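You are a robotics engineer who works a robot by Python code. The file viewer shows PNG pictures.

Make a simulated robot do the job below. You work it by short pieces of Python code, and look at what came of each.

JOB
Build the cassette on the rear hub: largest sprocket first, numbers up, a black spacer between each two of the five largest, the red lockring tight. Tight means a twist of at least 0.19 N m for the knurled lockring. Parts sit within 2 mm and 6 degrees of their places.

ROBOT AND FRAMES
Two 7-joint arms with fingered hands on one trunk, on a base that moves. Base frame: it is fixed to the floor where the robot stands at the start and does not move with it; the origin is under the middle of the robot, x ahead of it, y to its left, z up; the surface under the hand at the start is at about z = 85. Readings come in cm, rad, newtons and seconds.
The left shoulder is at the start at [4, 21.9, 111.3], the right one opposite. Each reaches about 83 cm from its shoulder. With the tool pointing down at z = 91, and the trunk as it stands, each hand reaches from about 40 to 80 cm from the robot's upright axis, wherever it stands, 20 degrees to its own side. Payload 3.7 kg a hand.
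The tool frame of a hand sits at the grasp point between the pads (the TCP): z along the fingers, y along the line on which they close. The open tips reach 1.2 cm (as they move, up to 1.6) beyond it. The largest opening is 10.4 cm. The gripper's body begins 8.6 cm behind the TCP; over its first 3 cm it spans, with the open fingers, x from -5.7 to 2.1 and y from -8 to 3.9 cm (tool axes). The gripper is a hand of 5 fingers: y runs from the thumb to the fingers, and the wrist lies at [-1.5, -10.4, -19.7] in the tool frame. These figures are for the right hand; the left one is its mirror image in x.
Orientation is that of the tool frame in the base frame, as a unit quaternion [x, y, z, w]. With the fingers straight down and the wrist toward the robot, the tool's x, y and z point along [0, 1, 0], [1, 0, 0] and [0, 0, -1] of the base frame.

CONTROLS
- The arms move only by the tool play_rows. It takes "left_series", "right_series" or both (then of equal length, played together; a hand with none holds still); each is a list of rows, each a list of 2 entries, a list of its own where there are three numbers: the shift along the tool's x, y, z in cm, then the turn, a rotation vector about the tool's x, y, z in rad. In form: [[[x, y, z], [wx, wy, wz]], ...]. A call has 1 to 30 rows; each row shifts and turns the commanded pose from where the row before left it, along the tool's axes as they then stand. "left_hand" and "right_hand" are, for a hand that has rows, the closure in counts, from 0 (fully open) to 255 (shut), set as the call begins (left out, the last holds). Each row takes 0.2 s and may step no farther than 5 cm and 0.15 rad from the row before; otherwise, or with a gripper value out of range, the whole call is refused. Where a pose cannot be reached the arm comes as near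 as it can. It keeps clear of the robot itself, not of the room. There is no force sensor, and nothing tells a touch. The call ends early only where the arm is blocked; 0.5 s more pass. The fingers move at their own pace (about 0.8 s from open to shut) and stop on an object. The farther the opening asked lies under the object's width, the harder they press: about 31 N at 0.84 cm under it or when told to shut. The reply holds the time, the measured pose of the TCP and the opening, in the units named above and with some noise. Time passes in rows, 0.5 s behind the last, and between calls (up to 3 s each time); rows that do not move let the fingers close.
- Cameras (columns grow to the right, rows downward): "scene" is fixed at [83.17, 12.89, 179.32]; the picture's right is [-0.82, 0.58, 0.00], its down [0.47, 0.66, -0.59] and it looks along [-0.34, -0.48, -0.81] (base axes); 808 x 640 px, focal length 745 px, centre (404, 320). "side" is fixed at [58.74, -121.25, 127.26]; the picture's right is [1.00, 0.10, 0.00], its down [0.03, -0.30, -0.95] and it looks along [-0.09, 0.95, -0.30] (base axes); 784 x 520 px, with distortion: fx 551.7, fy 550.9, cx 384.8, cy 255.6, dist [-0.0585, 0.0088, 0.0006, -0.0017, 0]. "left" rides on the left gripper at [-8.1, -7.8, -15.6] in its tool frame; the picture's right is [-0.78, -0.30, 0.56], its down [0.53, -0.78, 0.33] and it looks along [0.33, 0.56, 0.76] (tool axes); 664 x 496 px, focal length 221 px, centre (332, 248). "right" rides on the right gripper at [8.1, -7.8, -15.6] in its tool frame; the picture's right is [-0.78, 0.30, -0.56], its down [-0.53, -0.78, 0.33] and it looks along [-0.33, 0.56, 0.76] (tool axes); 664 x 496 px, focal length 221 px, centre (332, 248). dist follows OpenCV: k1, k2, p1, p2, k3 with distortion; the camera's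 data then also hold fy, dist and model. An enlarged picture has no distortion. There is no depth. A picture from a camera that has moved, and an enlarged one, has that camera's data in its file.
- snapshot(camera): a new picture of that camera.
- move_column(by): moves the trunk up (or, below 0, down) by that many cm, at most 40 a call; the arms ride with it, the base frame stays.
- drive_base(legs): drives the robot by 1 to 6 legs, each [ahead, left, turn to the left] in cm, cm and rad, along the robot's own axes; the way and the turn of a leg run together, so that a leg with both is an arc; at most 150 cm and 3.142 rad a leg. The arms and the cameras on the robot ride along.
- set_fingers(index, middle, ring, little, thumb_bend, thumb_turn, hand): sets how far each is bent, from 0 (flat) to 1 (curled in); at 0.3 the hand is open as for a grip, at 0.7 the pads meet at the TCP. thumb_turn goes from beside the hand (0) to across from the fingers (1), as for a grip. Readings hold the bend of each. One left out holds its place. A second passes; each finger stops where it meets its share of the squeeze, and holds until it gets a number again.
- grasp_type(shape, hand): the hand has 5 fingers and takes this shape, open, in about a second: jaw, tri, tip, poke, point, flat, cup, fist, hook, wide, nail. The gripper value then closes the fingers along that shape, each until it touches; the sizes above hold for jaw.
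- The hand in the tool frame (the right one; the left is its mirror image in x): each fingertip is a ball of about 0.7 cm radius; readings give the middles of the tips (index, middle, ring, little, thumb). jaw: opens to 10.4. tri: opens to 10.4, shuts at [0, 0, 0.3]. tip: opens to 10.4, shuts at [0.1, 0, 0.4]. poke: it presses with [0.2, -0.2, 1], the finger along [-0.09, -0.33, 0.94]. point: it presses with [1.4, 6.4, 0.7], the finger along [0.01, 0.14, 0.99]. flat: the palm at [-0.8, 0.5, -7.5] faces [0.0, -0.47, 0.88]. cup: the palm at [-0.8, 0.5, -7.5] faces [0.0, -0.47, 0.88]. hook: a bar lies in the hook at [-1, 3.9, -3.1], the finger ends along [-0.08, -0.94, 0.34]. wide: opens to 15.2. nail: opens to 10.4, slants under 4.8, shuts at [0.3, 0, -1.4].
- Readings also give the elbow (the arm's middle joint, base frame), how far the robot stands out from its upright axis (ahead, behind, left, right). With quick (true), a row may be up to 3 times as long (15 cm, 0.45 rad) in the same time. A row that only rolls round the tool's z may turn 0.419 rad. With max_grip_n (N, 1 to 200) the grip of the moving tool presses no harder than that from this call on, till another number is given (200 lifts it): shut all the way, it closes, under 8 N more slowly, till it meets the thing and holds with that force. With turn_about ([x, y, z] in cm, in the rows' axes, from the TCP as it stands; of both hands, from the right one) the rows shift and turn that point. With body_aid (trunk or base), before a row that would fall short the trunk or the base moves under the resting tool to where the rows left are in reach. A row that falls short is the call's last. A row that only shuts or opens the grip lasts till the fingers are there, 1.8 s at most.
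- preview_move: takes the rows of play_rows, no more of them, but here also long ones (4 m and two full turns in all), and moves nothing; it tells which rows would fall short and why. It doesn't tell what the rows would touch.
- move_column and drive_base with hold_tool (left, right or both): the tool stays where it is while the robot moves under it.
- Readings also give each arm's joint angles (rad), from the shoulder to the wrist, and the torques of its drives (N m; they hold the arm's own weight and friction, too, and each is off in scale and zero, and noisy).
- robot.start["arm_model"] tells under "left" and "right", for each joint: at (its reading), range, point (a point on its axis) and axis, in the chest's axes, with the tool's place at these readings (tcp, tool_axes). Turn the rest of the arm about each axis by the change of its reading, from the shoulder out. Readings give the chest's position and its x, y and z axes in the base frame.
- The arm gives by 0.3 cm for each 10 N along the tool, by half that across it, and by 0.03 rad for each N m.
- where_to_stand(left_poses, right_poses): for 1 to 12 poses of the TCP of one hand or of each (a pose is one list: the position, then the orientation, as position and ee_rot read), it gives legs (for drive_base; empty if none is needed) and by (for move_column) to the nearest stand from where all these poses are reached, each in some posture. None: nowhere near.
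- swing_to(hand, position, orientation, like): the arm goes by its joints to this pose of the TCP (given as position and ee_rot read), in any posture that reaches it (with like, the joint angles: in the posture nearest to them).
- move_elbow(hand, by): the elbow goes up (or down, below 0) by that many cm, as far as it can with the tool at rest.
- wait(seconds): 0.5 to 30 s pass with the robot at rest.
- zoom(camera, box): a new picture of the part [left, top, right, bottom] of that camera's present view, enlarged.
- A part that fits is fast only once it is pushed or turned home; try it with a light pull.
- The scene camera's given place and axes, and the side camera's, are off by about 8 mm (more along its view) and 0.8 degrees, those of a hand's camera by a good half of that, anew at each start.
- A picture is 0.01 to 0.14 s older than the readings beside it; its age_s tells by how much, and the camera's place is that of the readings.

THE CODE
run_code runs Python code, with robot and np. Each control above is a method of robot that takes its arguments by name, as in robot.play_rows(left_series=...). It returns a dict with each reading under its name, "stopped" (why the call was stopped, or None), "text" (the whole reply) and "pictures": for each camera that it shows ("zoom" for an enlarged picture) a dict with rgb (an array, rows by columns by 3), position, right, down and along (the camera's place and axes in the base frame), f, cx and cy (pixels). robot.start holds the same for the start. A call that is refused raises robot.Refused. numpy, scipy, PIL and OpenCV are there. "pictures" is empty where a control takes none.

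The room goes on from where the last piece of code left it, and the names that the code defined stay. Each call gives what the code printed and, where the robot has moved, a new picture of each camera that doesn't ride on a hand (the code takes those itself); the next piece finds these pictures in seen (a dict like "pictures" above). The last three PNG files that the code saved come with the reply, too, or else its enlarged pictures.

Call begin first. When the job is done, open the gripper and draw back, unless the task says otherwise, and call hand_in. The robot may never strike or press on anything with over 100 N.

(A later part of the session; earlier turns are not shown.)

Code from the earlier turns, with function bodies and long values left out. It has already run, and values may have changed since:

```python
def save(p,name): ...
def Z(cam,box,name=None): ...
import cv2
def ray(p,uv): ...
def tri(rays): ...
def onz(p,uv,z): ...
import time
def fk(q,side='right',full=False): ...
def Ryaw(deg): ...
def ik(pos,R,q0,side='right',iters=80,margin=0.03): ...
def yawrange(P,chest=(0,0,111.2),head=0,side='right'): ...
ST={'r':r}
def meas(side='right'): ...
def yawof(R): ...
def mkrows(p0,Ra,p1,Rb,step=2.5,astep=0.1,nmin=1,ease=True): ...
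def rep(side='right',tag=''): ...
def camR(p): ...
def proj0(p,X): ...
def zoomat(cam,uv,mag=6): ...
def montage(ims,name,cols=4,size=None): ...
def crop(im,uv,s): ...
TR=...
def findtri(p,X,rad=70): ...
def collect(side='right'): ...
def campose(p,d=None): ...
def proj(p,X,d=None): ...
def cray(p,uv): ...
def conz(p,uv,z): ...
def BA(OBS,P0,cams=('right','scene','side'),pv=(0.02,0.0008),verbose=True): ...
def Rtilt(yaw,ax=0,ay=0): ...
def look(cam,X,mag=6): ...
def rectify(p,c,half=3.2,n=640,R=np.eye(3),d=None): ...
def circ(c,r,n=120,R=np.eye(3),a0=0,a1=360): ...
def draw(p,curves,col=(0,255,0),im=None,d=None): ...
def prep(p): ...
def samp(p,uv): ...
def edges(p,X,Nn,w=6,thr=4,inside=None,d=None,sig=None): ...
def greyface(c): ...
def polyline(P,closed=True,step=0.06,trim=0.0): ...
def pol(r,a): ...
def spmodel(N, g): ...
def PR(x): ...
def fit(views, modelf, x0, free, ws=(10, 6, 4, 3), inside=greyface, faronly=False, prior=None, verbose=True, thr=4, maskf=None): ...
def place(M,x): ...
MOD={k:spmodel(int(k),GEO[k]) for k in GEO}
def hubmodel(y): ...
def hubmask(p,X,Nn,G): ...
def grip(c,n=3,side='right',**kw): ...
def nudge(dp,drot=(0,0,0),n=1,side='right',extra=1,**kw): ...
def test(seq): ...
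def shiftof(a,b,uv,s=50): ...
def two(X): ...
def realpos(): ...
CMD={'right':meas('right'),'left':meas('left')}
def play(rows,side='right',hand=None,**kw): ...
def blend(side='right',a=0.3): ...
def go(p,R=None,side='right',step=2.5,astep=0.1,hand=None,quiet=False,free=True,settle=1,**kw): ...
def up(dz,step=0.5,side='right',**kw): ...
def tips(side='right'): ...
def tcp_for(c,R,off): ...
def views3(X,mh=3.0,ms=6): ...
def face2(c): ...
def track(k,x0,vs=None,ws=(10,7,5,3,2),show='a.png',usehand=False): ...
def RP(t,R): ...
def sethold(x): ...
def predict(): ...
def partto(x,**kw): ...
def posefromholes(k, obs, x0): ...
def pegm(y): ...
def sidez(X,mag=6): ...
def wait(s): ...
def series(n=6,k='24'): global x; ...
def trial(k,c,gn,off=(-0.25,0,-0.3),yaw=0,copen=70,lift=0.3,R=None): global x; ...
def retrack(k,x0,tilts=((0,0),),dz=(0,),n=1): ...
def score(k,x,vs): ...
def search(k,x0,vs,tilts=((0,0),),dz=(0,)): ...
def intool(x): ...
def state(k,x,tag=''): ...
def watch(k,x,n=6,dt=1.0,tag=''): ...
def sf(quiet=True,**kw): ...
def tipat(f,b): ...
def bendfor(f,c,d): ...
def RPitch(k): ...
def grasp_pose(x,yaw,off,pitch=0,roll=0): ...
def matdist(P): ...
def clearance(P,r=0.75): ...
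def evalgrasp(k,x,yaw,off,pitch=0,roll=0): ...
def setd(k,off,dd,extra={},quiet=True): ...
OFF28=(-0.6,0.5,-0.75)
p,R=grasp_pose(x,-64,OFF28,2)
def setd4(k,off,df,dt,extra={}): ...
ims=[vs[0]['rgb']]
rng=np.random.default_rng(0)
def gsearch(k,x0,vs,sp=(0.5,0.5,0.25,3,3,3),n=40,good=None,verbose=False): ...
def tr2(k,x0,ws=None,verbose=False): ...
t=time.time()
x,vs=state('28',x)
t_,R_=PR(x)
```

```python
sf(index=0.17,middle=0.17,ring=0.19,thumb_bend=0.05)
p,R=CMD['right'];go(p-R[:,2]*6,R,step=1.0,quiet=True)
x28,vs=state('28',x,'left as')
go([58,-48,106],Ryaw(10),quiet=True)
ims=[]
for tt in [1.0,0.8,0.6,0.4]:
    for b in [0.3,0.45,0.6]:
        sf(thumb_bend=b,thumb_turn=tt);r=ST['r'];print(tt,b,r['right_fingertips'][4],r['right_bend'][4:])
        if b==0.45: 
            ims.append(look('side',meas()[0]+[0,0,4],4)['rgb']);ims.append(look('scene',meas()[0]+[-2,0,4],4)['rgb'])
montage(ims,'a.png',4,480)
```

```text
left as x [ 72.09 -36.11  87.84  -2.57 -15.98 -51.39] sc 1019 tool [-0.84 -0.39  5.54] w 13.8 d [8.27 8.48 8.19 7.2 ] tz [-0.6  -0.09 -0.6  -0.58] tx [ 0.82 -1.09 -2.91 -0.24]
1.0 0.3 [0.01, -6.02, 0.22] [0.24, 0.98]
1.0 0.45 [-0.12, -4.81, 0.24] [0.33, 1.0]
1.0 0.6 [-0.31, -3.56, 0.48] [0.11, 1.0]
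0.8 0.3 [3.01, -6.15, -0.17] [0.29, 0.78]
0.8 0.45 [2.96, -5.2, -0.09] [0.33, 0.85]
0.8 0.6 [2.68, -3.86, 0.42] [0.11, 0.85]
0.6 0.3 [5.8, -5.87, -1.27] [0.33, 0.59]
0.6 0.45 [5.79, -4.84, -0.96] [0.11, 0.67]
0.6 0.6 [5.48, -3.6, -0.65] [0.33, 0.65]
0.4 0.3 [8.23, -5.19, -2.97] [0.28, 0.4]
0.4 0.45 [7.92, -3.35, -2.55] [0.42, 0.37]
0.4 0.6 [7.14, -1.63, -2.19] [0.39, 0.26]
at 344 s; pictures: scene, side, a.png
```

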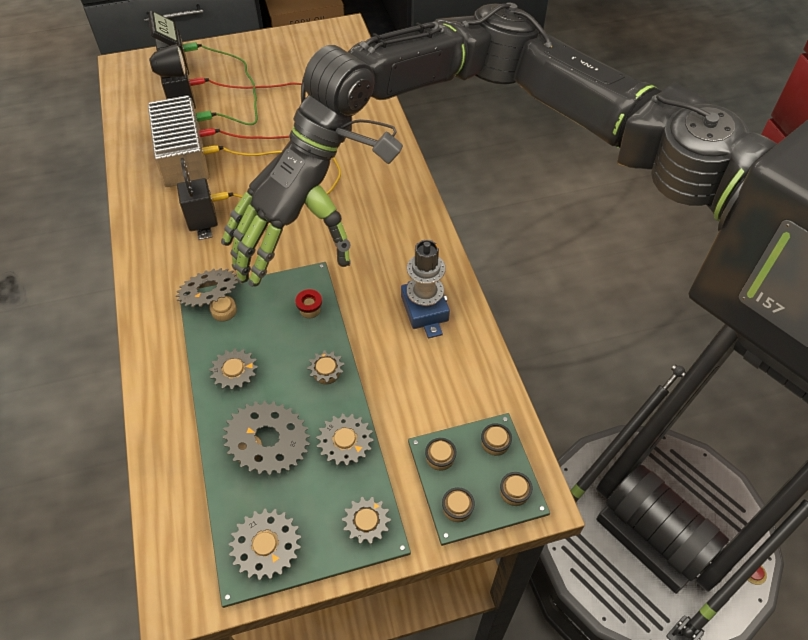

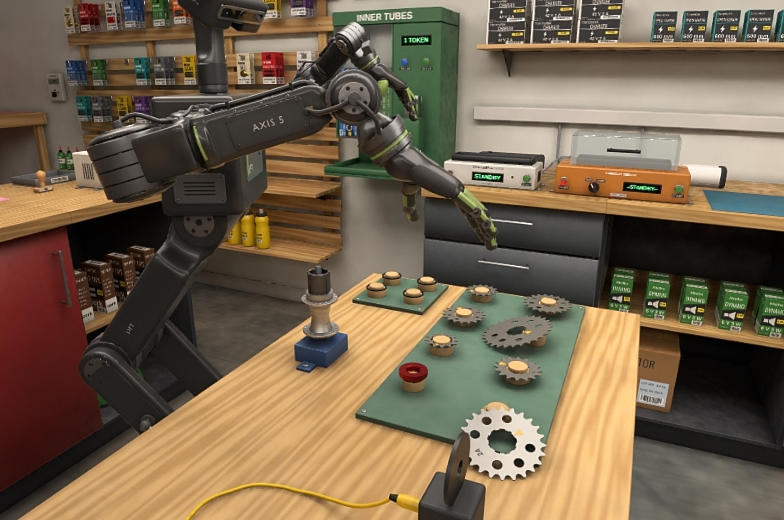

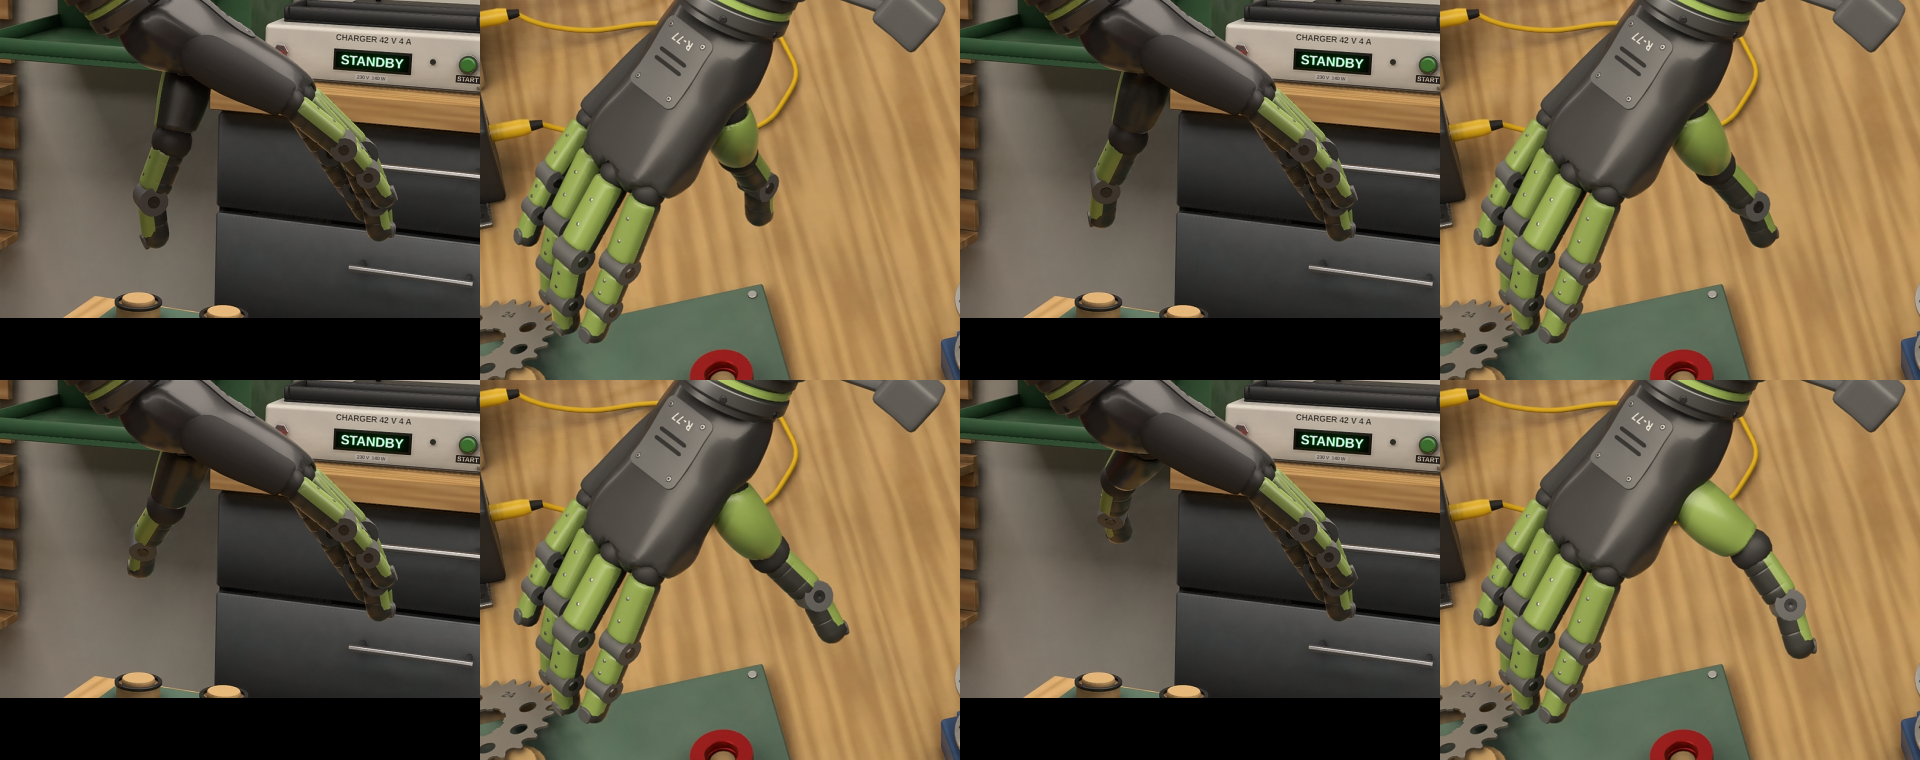

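```python
ims=[]
def T(pic=False,**kw):
    sf(**kw);r=ST['r'];print(kw,'-> th',r['right_fingertips'][4],'ix',r['right_fingertips'][0],r['right_bend'])
    if pic: ims.append(look('side',meas()[0]+[0,0,3],5)['rgb'])
T(thumb_bend=0.3,thumb_turn=1.0)
T(True,thumb_bend=0.45)
T(True,index=0.17,middle=0.17,ring=0.19,thumb_bend=0.45,thumb_turn=1.0)
T(True,index=0.45,middle=0.45,ring=0.45)
T(thumb_bend=0.3)
T(True,thumb_bend=0.45)
T(index=0.3,middle=0.3,ring=0.3,thumb_bend=0.3)
T(True,index=0.45,middle=0.45,ring=0.45,thumb_bend=0.45)
T(index=0.05,middle=0.05,ring=0.05,thumb_bend=0.0)
T(True,thumb_bend=0.45)
montage(ims,'a.png',3,600)
```

```text
{'thumb_bend': 0.3, 'thumb_turn': 1.0} -> th [4.09, -6.14, -0.51] ix [0.82, 7.71, -0.6] [0.17, 0.17, 0.19, 0.11, 0.3, 0.71]
{'thumb_bend': 0.45} -> th [-0.24, -5.01, 0.29] ix [0.82, 7.71, -0.6] [0.17, 0.17, 0.19, 0.11, 0.09, 1.0]
{'index': 0.17, 'middle': 0.17, 'ring': 0.19, 'thumb_bend': 0.45, 'thumb_turn': 1.0} -> th [-0.1, -4.9, 0.3] ix [0.82, 7.71, -0.6] [0.17, 0.17, 0.19, 0.11, 0.11, 1.0]
{'index': 0.45, 'middle': 0.45, 'ring': 0.45} -> th [0.0, -4.09, 0.29] ix [0.63, 4.05, 0.49] [0.44, 0.44, 0.45, 0.11, 0.43, 0.99]
{'thumb_bend': 0.3} -> th [-0.03, -6.0, 0.22] ix [0.63, 4.0, 0.37] [0.45, 0.45, 0.45, 0.11, 0.33, 0.97]
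{'thumb_bend': 0.45} -> th [0.03, -4.06, 0.37] ix [0.63, 4.0, 0.37] [0.45, 0.45, 0.45, 0.11, 0.42, 0.99]
{'index': 0.3, 'middle': 0.3, 'ring': 0.3, 'thumb_bend': 0.3} -> th [0.01, -6.06, 0.09] ix [0.65, 5.75, 0.33] [0.31, 0.3, 0.3, 0.11, 0.28, 0.97]
{'index': 0.45, 'middle': 0.45, 'ring': 0.45, 'thumb_bend': 0.45} -> th [0.04, -4.1, 0.34] ix [0.58, 4.41, 0.35] [0.42, 0.45, 0.45, 0.11, 0.44, 0.99]
{'index': 0.05, 'middle': 0.05, 'ring': 0.05, 'thumb_bend': 0.0} -> th [0.14, -7.71, -0.58] ix [1.13, 8.98, -1.78] [0.06, 0.11, 0.08, 0.11, 0.04, 0.94]
{'thumb_bend': 0.45} -> th [-0.11, -5.02, 0.38] ix [1.13, 8.98, -1.78] [0.06, 0.05, 0.05, 0.11, 0.32, 1.0]
at 355 s; pictures: scene, side, a.png
```

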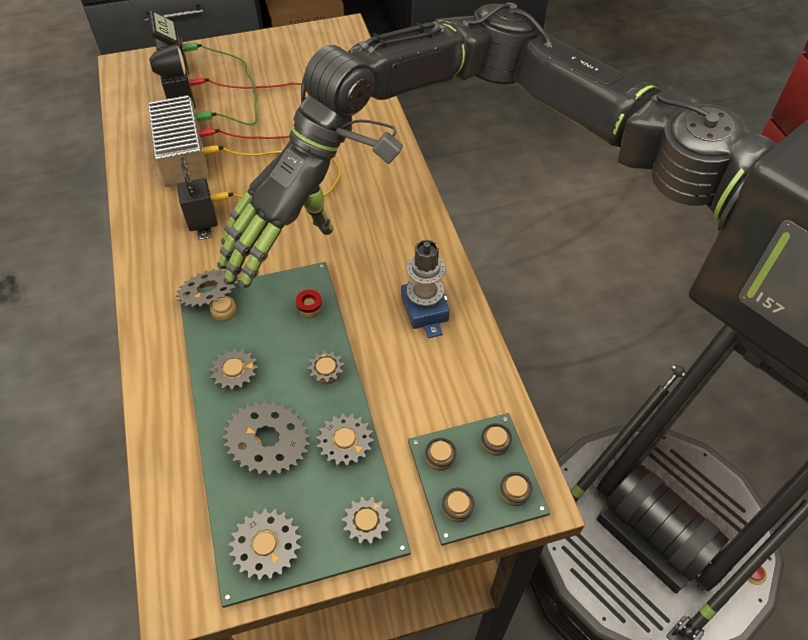

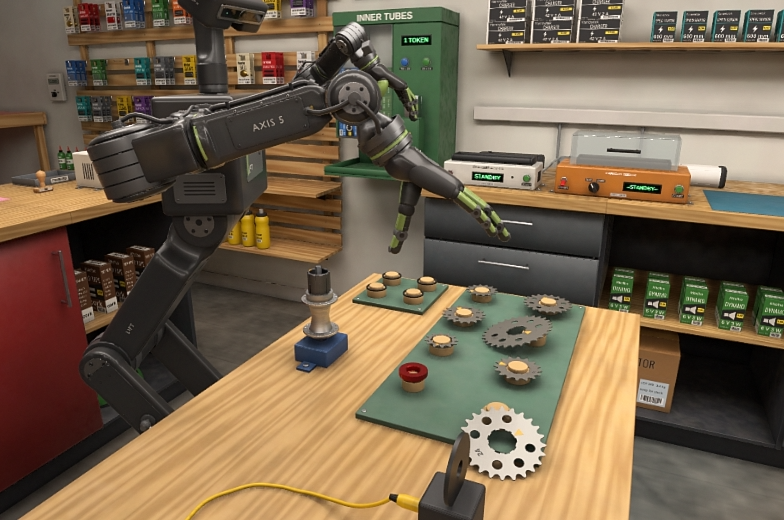

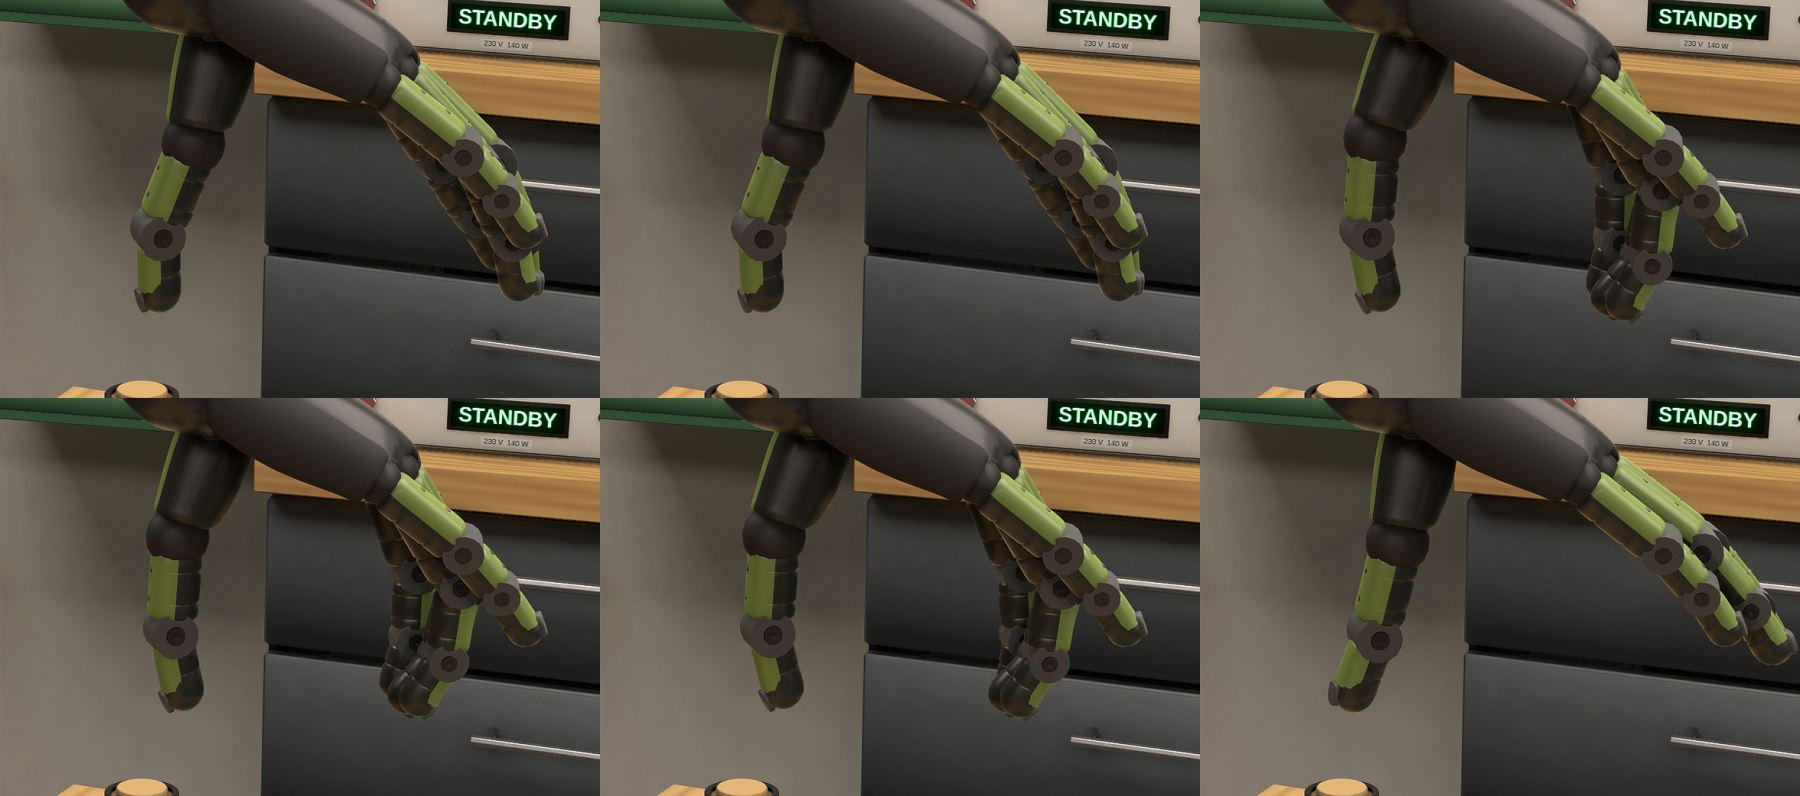

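```python
HUB=TR['hub'].copy()
ST['r']=robot.grasp_type(shape='tri',hand='right');grip(120,max_grip_n=10)
go(np.r_[HUB[:2],105],Ryaw(5),quiet=True)
def force(r0,r1,side='right'):
    q=np.array(r1[side+'_joint angles']);p,Rt,P,A=fk(q,side,True)
    J=np.vstack([np.cross(A,p-P).T/100,A.T]);d=np.array(r1[side+'_joint torques'])-np.array(r0[side+'_joint torques'])
    Wt=1/np.array([.7,.7,.5,.4,.15,.15,.1])
    F=np.linalg.lstsq((J[:3].T)*Wt[:,None],d*Wt,rcond=None)[0]
    return np.array(r1['chest axes']).T@F   # force of the hand on the world
go(np.r_[HUB[:2],99.6],step=1.0);r0=ST['r']
grip(255,n=3,max_grip_n=10);tips();print(force(r0,ST['r']))
i0=look('side',HUB+[0,0,2])
for dz in [-.2,-.2,-.2,-.2,.2,.2,.2,.2]:
    up(dz,free=False,quiet=True);r=ST['r']
    print(dz,'lag',(meas()[0]-CMD['right'][0]).round(2),'F',force(r0,r).round(1),'w',r['right_width'],'tz',np.array(r['right_fingertips'])[[0,1,4],2])
i1=look('side',HUB+[0,0,2])
grip(120,n=2);up(6,step=1.5,quiet=True)
montage([i0['rgb'],i1['rgb']],'a.png',2)
```

```text
go right [ 40.565 -42.784  99.6  ] yaw 5.0 err [-0.07  0.12 -0.05] [ 0.14 -0.13 -0.04] q [ 1.54  2.13 -1.46  2.35  1.46 -0.99  0.3 ]
   w 2.79 tips [[0.96, 1.94, 0.47], [-0.91, 2.09, 0.4], [-2.46, -0.61, -6.43], [-3.53, -0.75, -6.94], [-0.01, -2.33, 0.24]] tq [-0.39, 1.28, 5.14, -0.36, -0.27, 0.46, 0.01]
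[-1.018 -0.428 -0.26 ]
-0.2 lag [0.06 0.05 0.2 ] F [-2.4 -0.9 -2.3] w 2.82 tz [0.47 0.4  0.18]
-0.2 lag [0.1  0.14 0.24] F [ 0.4 -1.9 -7.1] w 2.84 tz [0.47 0.37 0.35]
-0.2 lag [0.06 0.17 0.46] F [-0.9 -0.9 -8.1] w 2.85 tz [0.37 0.45 0.3 ]
-0.2 lag [0.02 0.12 0.34] F [-0.1 -1.7 -7.6] w 2.85 tz [0.37 0.45 0.29]
0.2 lag [0.03 0.11 0.18] F [ 0.3 -1.9 -6.1] w 2.87 tz [0.37 0.45 0.29]
0.2 lag [0.02 0.01 0.04] F [-2.8 -1.6 -1.9] w 2.82 tz [0.37 0.42 0.3 ]
0.2 lag [0.04 0.07 0.06] F [-2.6 -1.8  0.5] w 2.81 tz [0.36 0.42 0.3 ]
0.2 lag [ 0.01  0.17 -0.03] F [-3.5 -1.7  2.7] w 2.58 tz [0.51 0.47 0.3 ]
at 373 s; pictures: scene, side, a.png
```

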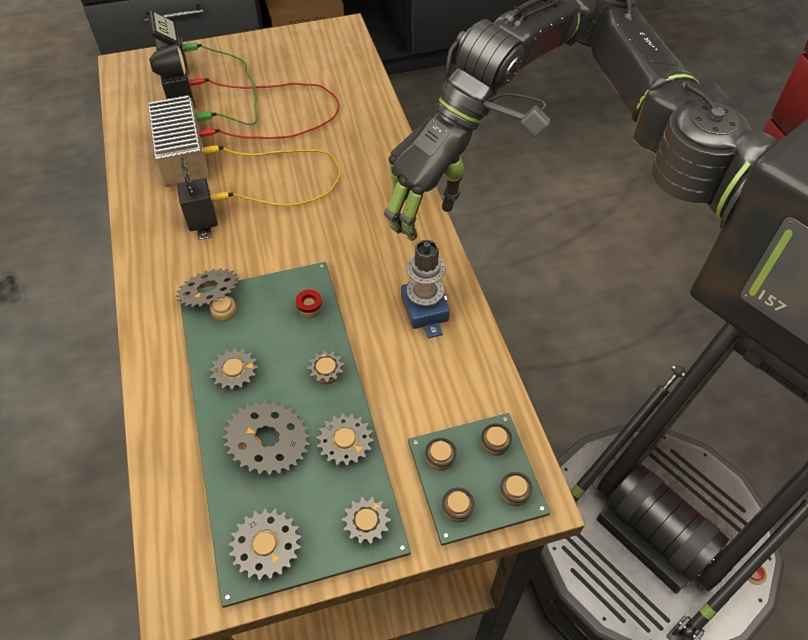

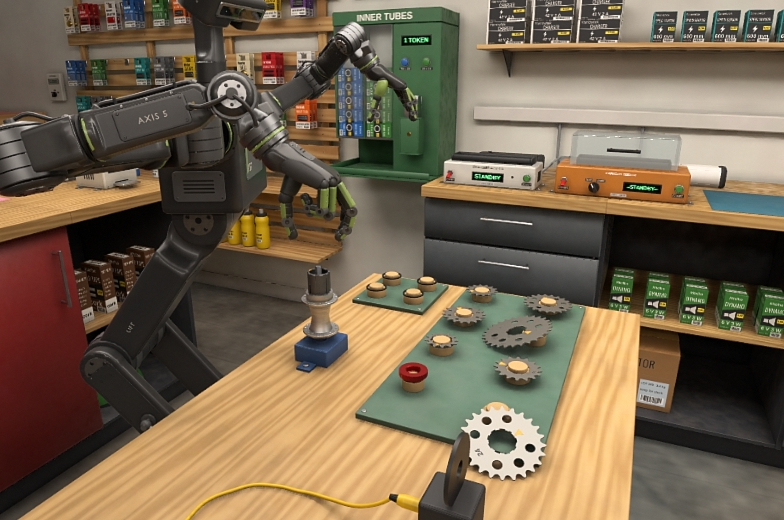

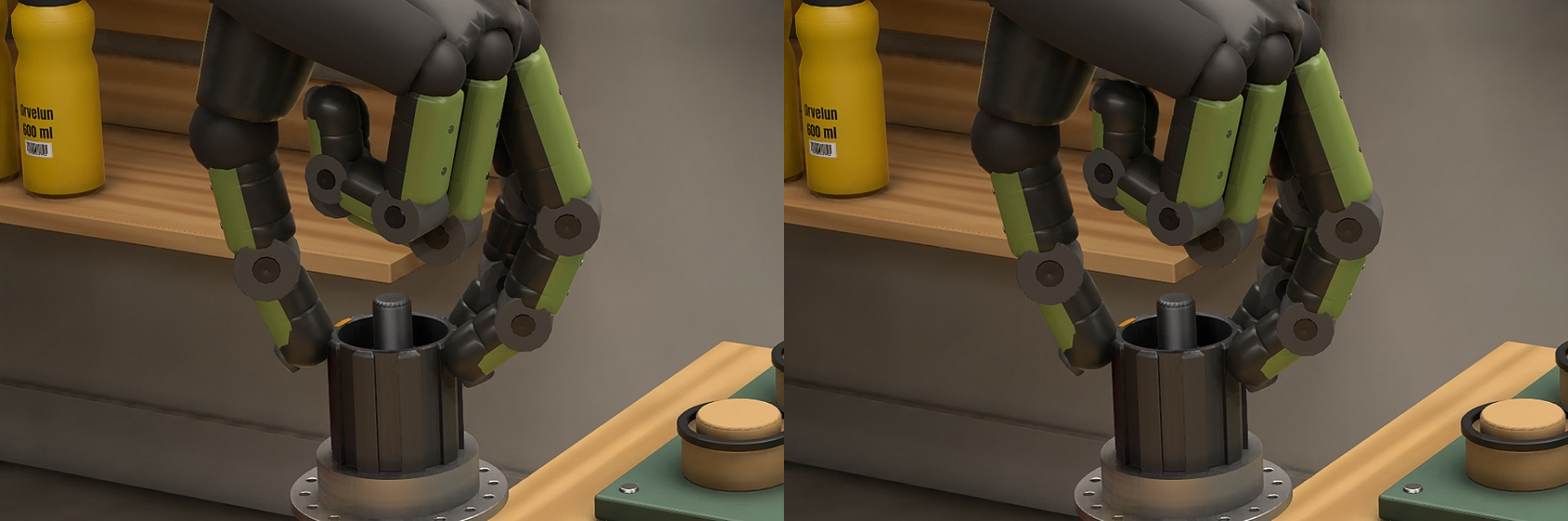

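```python
go([50,-50,104],Ryaw(7),quiet=True)
ims=[]
sf(index=0.0,middle=0.0,ring=0.0,little=0.0,thumb_bend=0.3,thumb_turn=1.0);wait(1)
for f,bs in [('index',(0.2,0.26,0.32)),('middle',(0.2,0.26,0.32)),('ring',(0.2,0.26,0.32))]:
    for b in bs:
        kw=dict(index=0.0,middle=0.0,ring=0.0);kw[f]=b;sf(**kw);wait(0.5)
        p,R=meas();r=ST['r'];tp=np.array(r['right_fingertips'][['index','middle','ring'].index(f)])
        v=look('side',p+R@(tp+[0,0,-2]),6)
        # rectify onto the finger's own plane: tool y to the right, tool z down
        im=rectify(v,p+R@(tp+[0,0,-2]),3.5,420,R=np.c_[R[:,1],-R[:,2],R[:,0]])
        cv2.line(im,(210,0),(210,420),(255,0,0),1);cv2.circle(im,(210,330),42,(255,255,0),1);cv2.putText(im,'%s %.2f y%.1f'%(f,b,tp[1]),(5,20),0,0.6,(255,255,255),2)
        ims.append(im)
for fb,b in [(0.26,0.3),(0.26,0.38),(0.34,0.34)]:
    sf(index=fb,middle=fb,ring=fb,thumb_bend=b);wait(.5);p,R=meas();tp=np.array(ST['r']['right_fingertips'][4])
    v=look('side',p+R@(tp+[0,0,-2]),6);im=rectify(v,p+R@(tp+[0,0,-2]),3.5,420,R=np.c_[R[:,1],-R[:,2],R[:,0]])
    cv2.line(im,(210,0),(210,420),(255,0,0),1);cv2.circle(im,(210,330),42,(255,255,0),1);cv2.putText(im,'th %.2f/%.2f y%.1f'%(fb,b,tp[1]),(5,20),0,0.6,(255,255,255),2);ims.append(im)
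montage(ims,'a.png',3)
```

```text
at 398 s; pictures: scene, side, a.png
```

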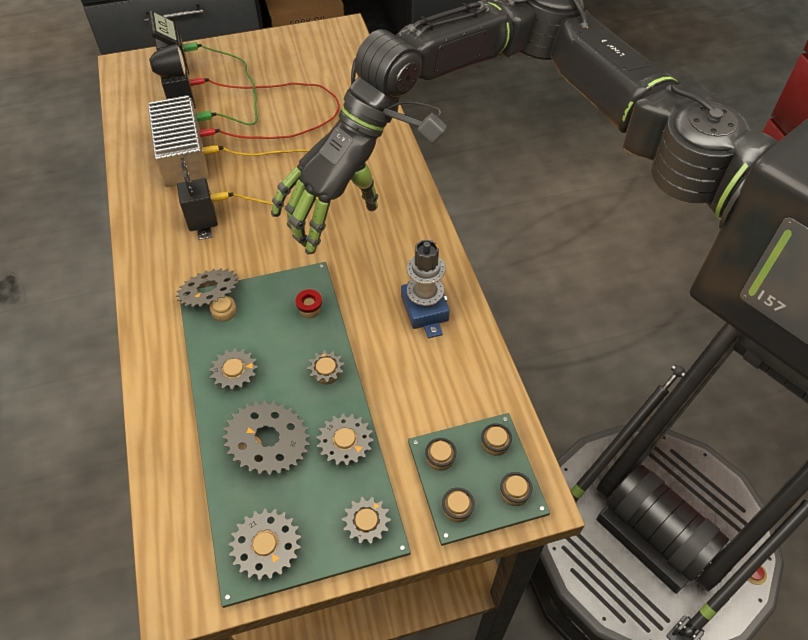

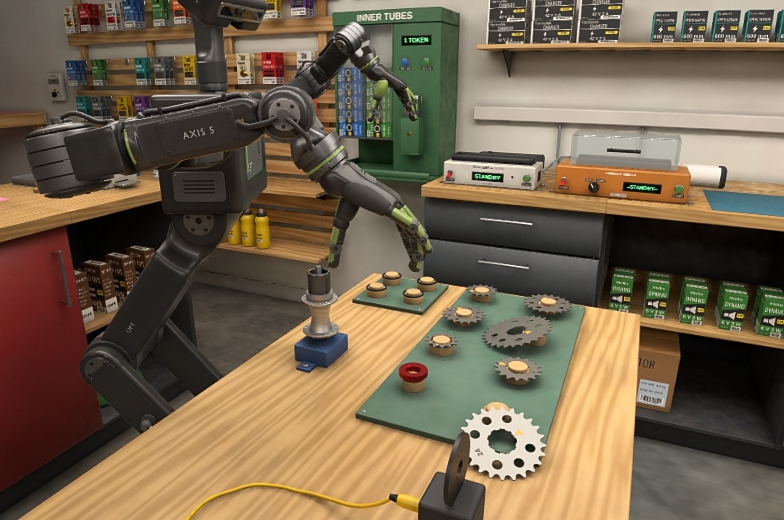

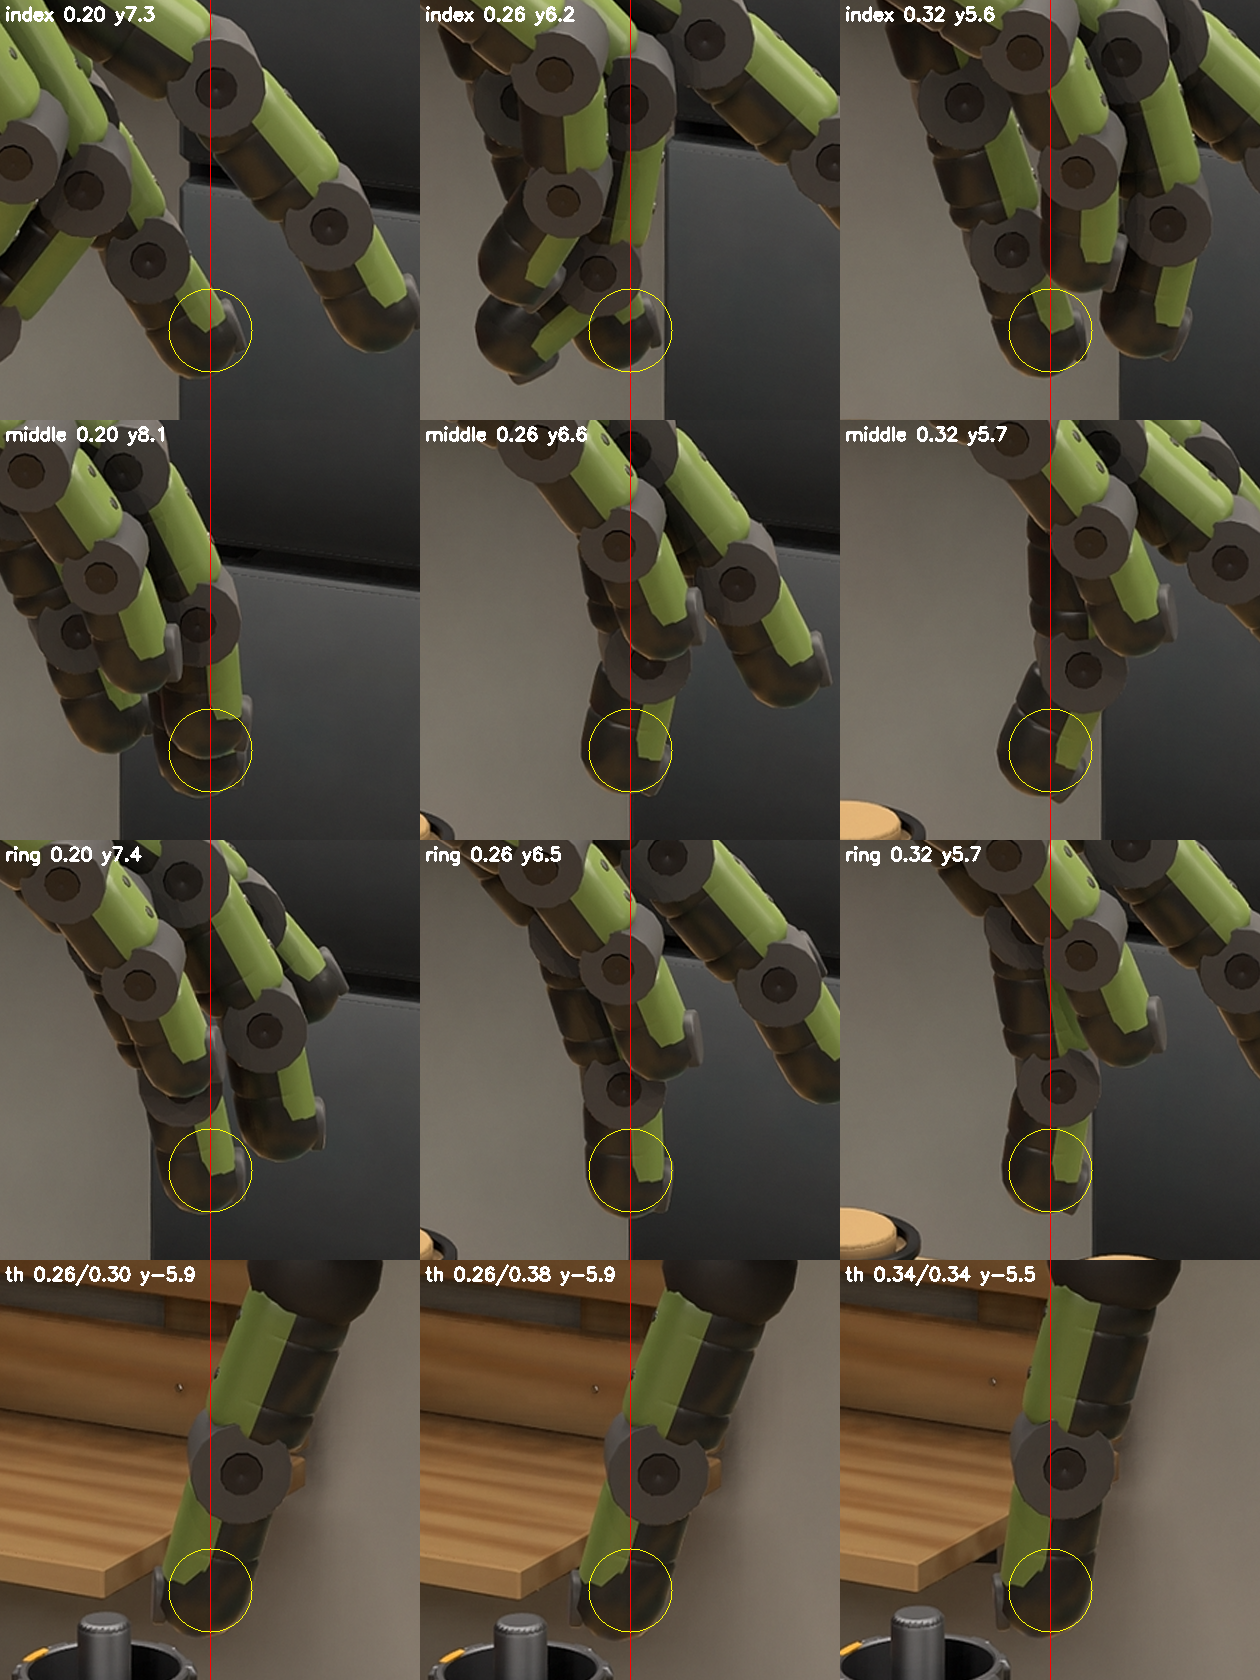

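```python
def thumbpic(label):
    p,R=meas();tp=np.array(ST['r']['right_fingertips'][4])
    v=look('side',p+R@(tp+[0,0,-2]),6);im=rectify(v,p+R@(tp+[0,0,-2]),3.5,350,R=np.c_[R[:,1],-R[:,2],R[:,0]])
    cv2.line(im,(175,0),(175,350),(255,0,0),1);cv2.putText(im,label+' y%.2f'%tp[1],(5,20),0,0.6,(255,255,255),2);return im
ims=[]
sf(index=0.08,middle=0.22,ring=0.22,little=0.08,thumb_bend=0.3);wait(1)
for b in [0.3,0.33,0.36,0.39,0.42,0.45,0.48,0.52]:
    sf(thumb_bend=b);wait(0.5);r=ST['r'];print(b,r['right_fingertips'],r['right_bend']);ims.append(thumbpic('%.2f'%b))
sf(thumb_bend=0.42);wait(.5)
for m in [0.18,0.25,0.29,0.32]:
    sf(middle=m,ring=m);wait(0.5);r=ST['r'];print('m',m,r['right_fingertips'],r['right_bend']);ims.append(thumbpic('m%.2f'%m))
montage(ims,'a.png',4)
```

```text
0.3 [[0.92, 7.67, -0.67], [-1.08, 7.31, 0.22], [-2.96, 7.1, -0.42], [-5.02, 7.11, -3.14], [0.05, -5.94, 0.16]] [0.17, 0.22, 0.22, 0.09, 0.34, 0.98]
0.33 [[0.93, 7.74, -0.78], [-1.08, 7.31, 0.22], [-2.96, 7.1, -0.42], [-5.02, 7.11, -3.14], [0.07, -5.62, 0.29]] [0.16, 0.22, 0.22, 0.09, 0.33, 0.98]
0.36 [[0.91, 7.69, -0.73], [-1.08, 7.31, 0.22], [-2.96, 7.1, -0.42], [-5.02, 7.11, -3.14], [-0.15, -5.75, 0.03]] [0.16, 0.22, 0.22, 0.09, 0.11, 1.0]
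0.39 [[0.92, 7.99, -0.96], [-1.08, 7.31, 0.22], [-2.96, 7.1, -0.42], [-5.02, 7.11, -3.14], [-0.12, -6.22, -0.09]] [0.13, 0.22, 0.22, 0.09, 0.14, 1.0]
0.42 [[0.93, 8.09, -0.95], [-1.08, 7.31, 0.22], [-2.96, 7.1, -0.42], [-5.02, 7.11, -3.14], [0.01, -6.07, 0.01]] [0.13, 0.22, 0.22, 0.09, 0.11, 1.0]
0.45 [[0.85, 8.19, -0.97], [-1.08, 7.31, 0.22], [-2.96, 7.1, -0.42], [-5.02, 7.11, -3.14], [0.08, -6.11, 0.03]] [0.12, 0.22, 0.22, 0.09, 0.09, 1.0]
0.48 [[1.06, 8.12, -1.02], [-1.08, 7.31, 0.22], [-2.96, 7.1, -0.42], [-5.02, 7.11, -3.14], [-0.29, -5.78, 0.05]] [0.12, 0.22, 0.22, 0.09, 0.33, 1.0]
0.52 [[0.98, 8.17, -1.05], [-1.08, 7.31, 0.22], [-2.96, 7.1, -0.42], [-5.02, 7.11, -3.14], [-0.31, -5.54, 0.21]] [0.12, 0.22, 0.22, 0.09, 0.11, 1.0]
m 0.18 [[0.93, 8.02, -0.84], [-1.12, 7.98, -0.14], [-2.88, 7.75, -0.63], [-5.02, 7.11, -3.14], [0.55, -6.19, -0.04]] [0.13, 0.18, 0.18, 0.09, 0.12, 1.0]
m 0.25 [[0.87, 8.04, -0.92], [-1.05, 6.86, 0.37], [-2.93, 6.72, -0.24], [-5.02, 7.11, -3.14], [-0.32, -6.07, -0.04]] [0.13, 0.25, 0.25, 0.09, 0.1, 1.0]
m 0.29 [[0.9, 8.21, -0.97], [-1.13, 6.33, 0.48], [-2.83, 6.23, -0.06], [-5.02, 7.11, -3.14], [-0.32, -6.07, -0.04]] [0.12, 0.28, 0.28, 0.09, 0.1, 1.0]
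m 0.32 [[0.85, 8.29, -1.03], [-1.12, 5.59, 0.42], [-2.78, 5.73, -0.02], [-5.02, 7.11, -3.14], [-0.23, -5.99, 0.0]] [0.11, 0.32, 0.32, 0.09, 0.14, 0.99]
at 422 s; pictures: scene, side, a.png
```

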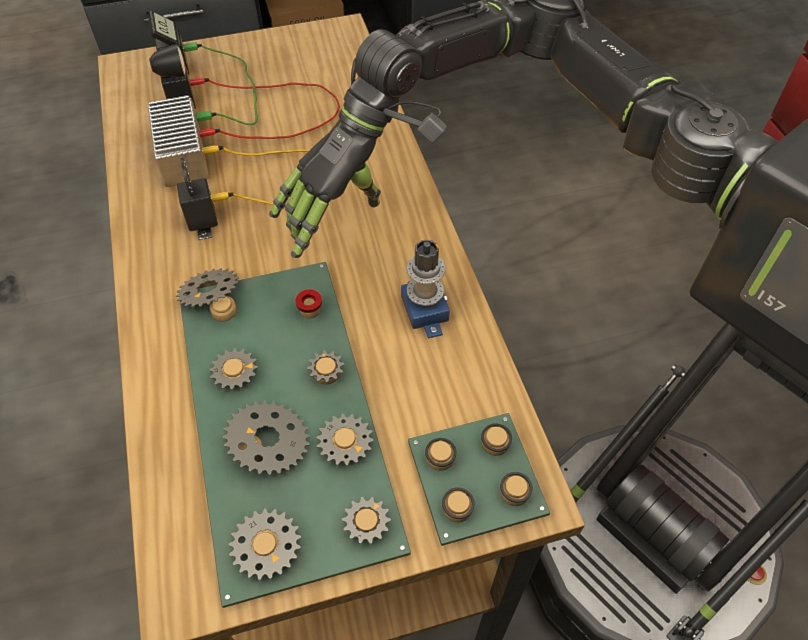

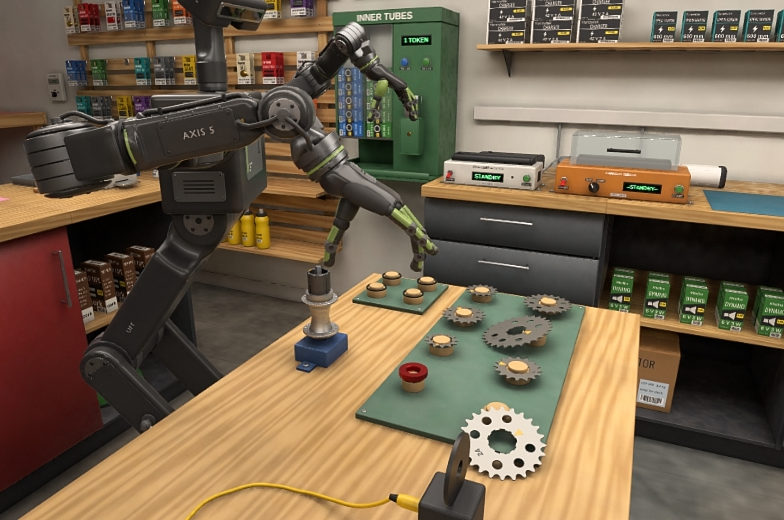

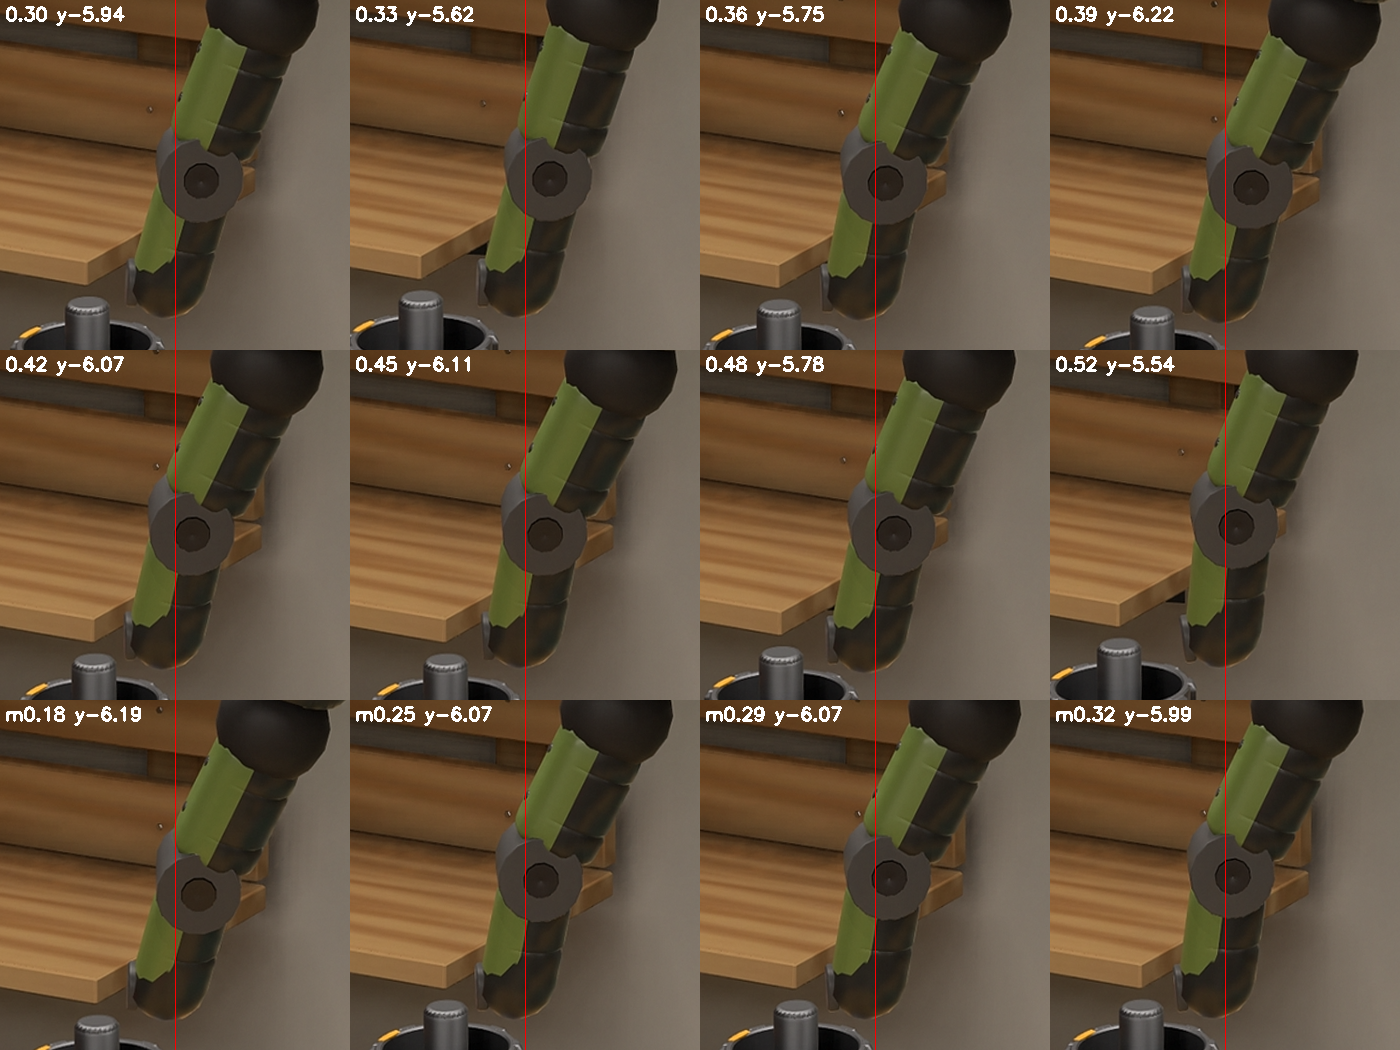

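```python
ST['r']=robot.grasp_type(shape='jaw',hand='right');grip(0,n=2,max_grip_n=200);tips()
def T(**kw):
    sf(**kw);r=ST['r'];a=(np.array(r['right_fingertips'])[:,1],r['right_bend']);wait(1);r=ST['r'];print(kw,a[0],'->',np.array(r['right_fingertips'])[:,1],r['right_fingertips'][4],r['right_bend'])
T(index=0.08,middle=0.22,ring=0.22,little=0.08)
for b in [0.33,0.36,0.39,0.42,0.45]: T(thumb_bend=b)
T(thumb_bend=0.3)
for b in [0.33,0.36,0.39,0.42,0.45]: T(thumb_bend=b,thumb_turn=0.9)
```

```text
w 9.73 tips [[0.55, 5.66, 0.22], [-1.04, 5.95, 0.38], [-2.84, 5.91, -0.04], [-4.45, 5.71, -1.98], [0.01, -5.89, 0.17]] tq [3.66, 0.07, 6.55, -0.16, -0.06, 0.73, 0.05]
{'index': 0.08, 'middle': 0.22, 'ring': 0.22, 'little': 0.08} [ 7.19  7.28  7.08  7.1  -5.89] -> [ 8.83  7.28  7.08  7.13 -6.01] [0.03, -6.01, 0.18] [0.07, 0.22, 0.22, 0.08, 0.33, 0.99]
{'thumb_bend': 0.33} [ 8.83  7.28  7.08  7.13 -5.64] -> [ 8.83  7.28  7.08  7.13 -5.64] [0.05, -5.64, 0.19] [0.08, 0.22, 0.22, 0.08, 0.33, 0.99]
{'thumb_bend': 0.36} [ 8.83  7.28  7.08  7.13 -5.26] -> [ 8.83  7.28  7.08  7.13 -5.26] [0.18, -5.26, 0.25] [0.08, 0.22, 0.22, 0.08, 0.33, 1.0]
{'thumb_bend': 0.39} [ 8.83  7.28  7.08  7.13 -5.17] -> [ 8.83  7.28  7.08  7.13 -5.28] [0.19, -5.28, 0.27] [0.08, 0.22, 0.22, 0.08, 0.11, 1.0]
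{'thumb_bend': 0.42} [ 8.83  7.28  7.08  7.13 -5.23] -> [ 8.83  7.28  7.08  7.13 -5.23] [0.07, -5.23, 0.2] [0.08, 0.22, 0.22, 0.08, 0.11, 1.0]
{'thumb_bend': 0.45} [ 8.83  7.28  7.08  7.13 -4.96] -> [ 8.83  7.28  7.08  7.13 -5.11] [0.18, -5.11, 0.29] [0.08, 0.22, 0.22, 0.08, 0.11, 1.0]
{'thumb_bend': 0.3} [ 8.83  7.28  7.08  7.13 -5.95] -> [ 8.83  7.28  7.08  7.13 -5.95] [0.03, -5.95, 0.18] [0.08, 0.22, 0.22, 0.08, 0.33, 0.98]
{'thumb_bend': 0.33, 'thumb_turn': 0.9} [ 8.83  7.28  7.08  7.13 -5.78] -> [ 8.83  7.28  7.08  7.13 -5.78] [1.46, -5.78, 0.22] [0.08, 0.22, 0.22, 0.08, 0.33, 0.93]
{'thumb_bend': 0.36, 'thumb_turn': 0.9} [ 8.83  7.28  7.08  7.13 -5.36] -> [ 8.83  7.28  7.08  7.13 -5.36] [1.5, -5.36, 0.31] [0.08, 0.22, 0.22, 0.08, 0.33, 0.94]
{'thumb_bend': 0.39, 'thumb_turn': 0.9} [ 8.83  7.28  7.08  7.13 -5.36] -> [ 8.83  7.28  7.08  7.13 -5.36] [1.5, -5.36, 0.31] [0.08, 0.22, 0.22, 0.08, 0.33, 0.95]
{'thumb_bend': 0.42, 'thumb_turn': 0.9} [ 8.83  7.28  7.08  7.13 -5.18] -> [ 8.83  7.28  7.08  7.13 -5.18] [1.44, -5.18, 0.25] [0.08, 0.22, 0.22, 0.08, 0.33, 0.96]
{'thumb_bend': 0.45, 'thumb_turn': 0.9} [ 8.83  7.28  7.08  7.13 -5.18] -> [ 8.83  7.28  7.08  7.13 -5.18] [1.44, -5.18, 0.25] [0.08, 0.22, 0.22, 0.08, 0.33, 0.97]
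at 448 s; pictures: scene, side
```

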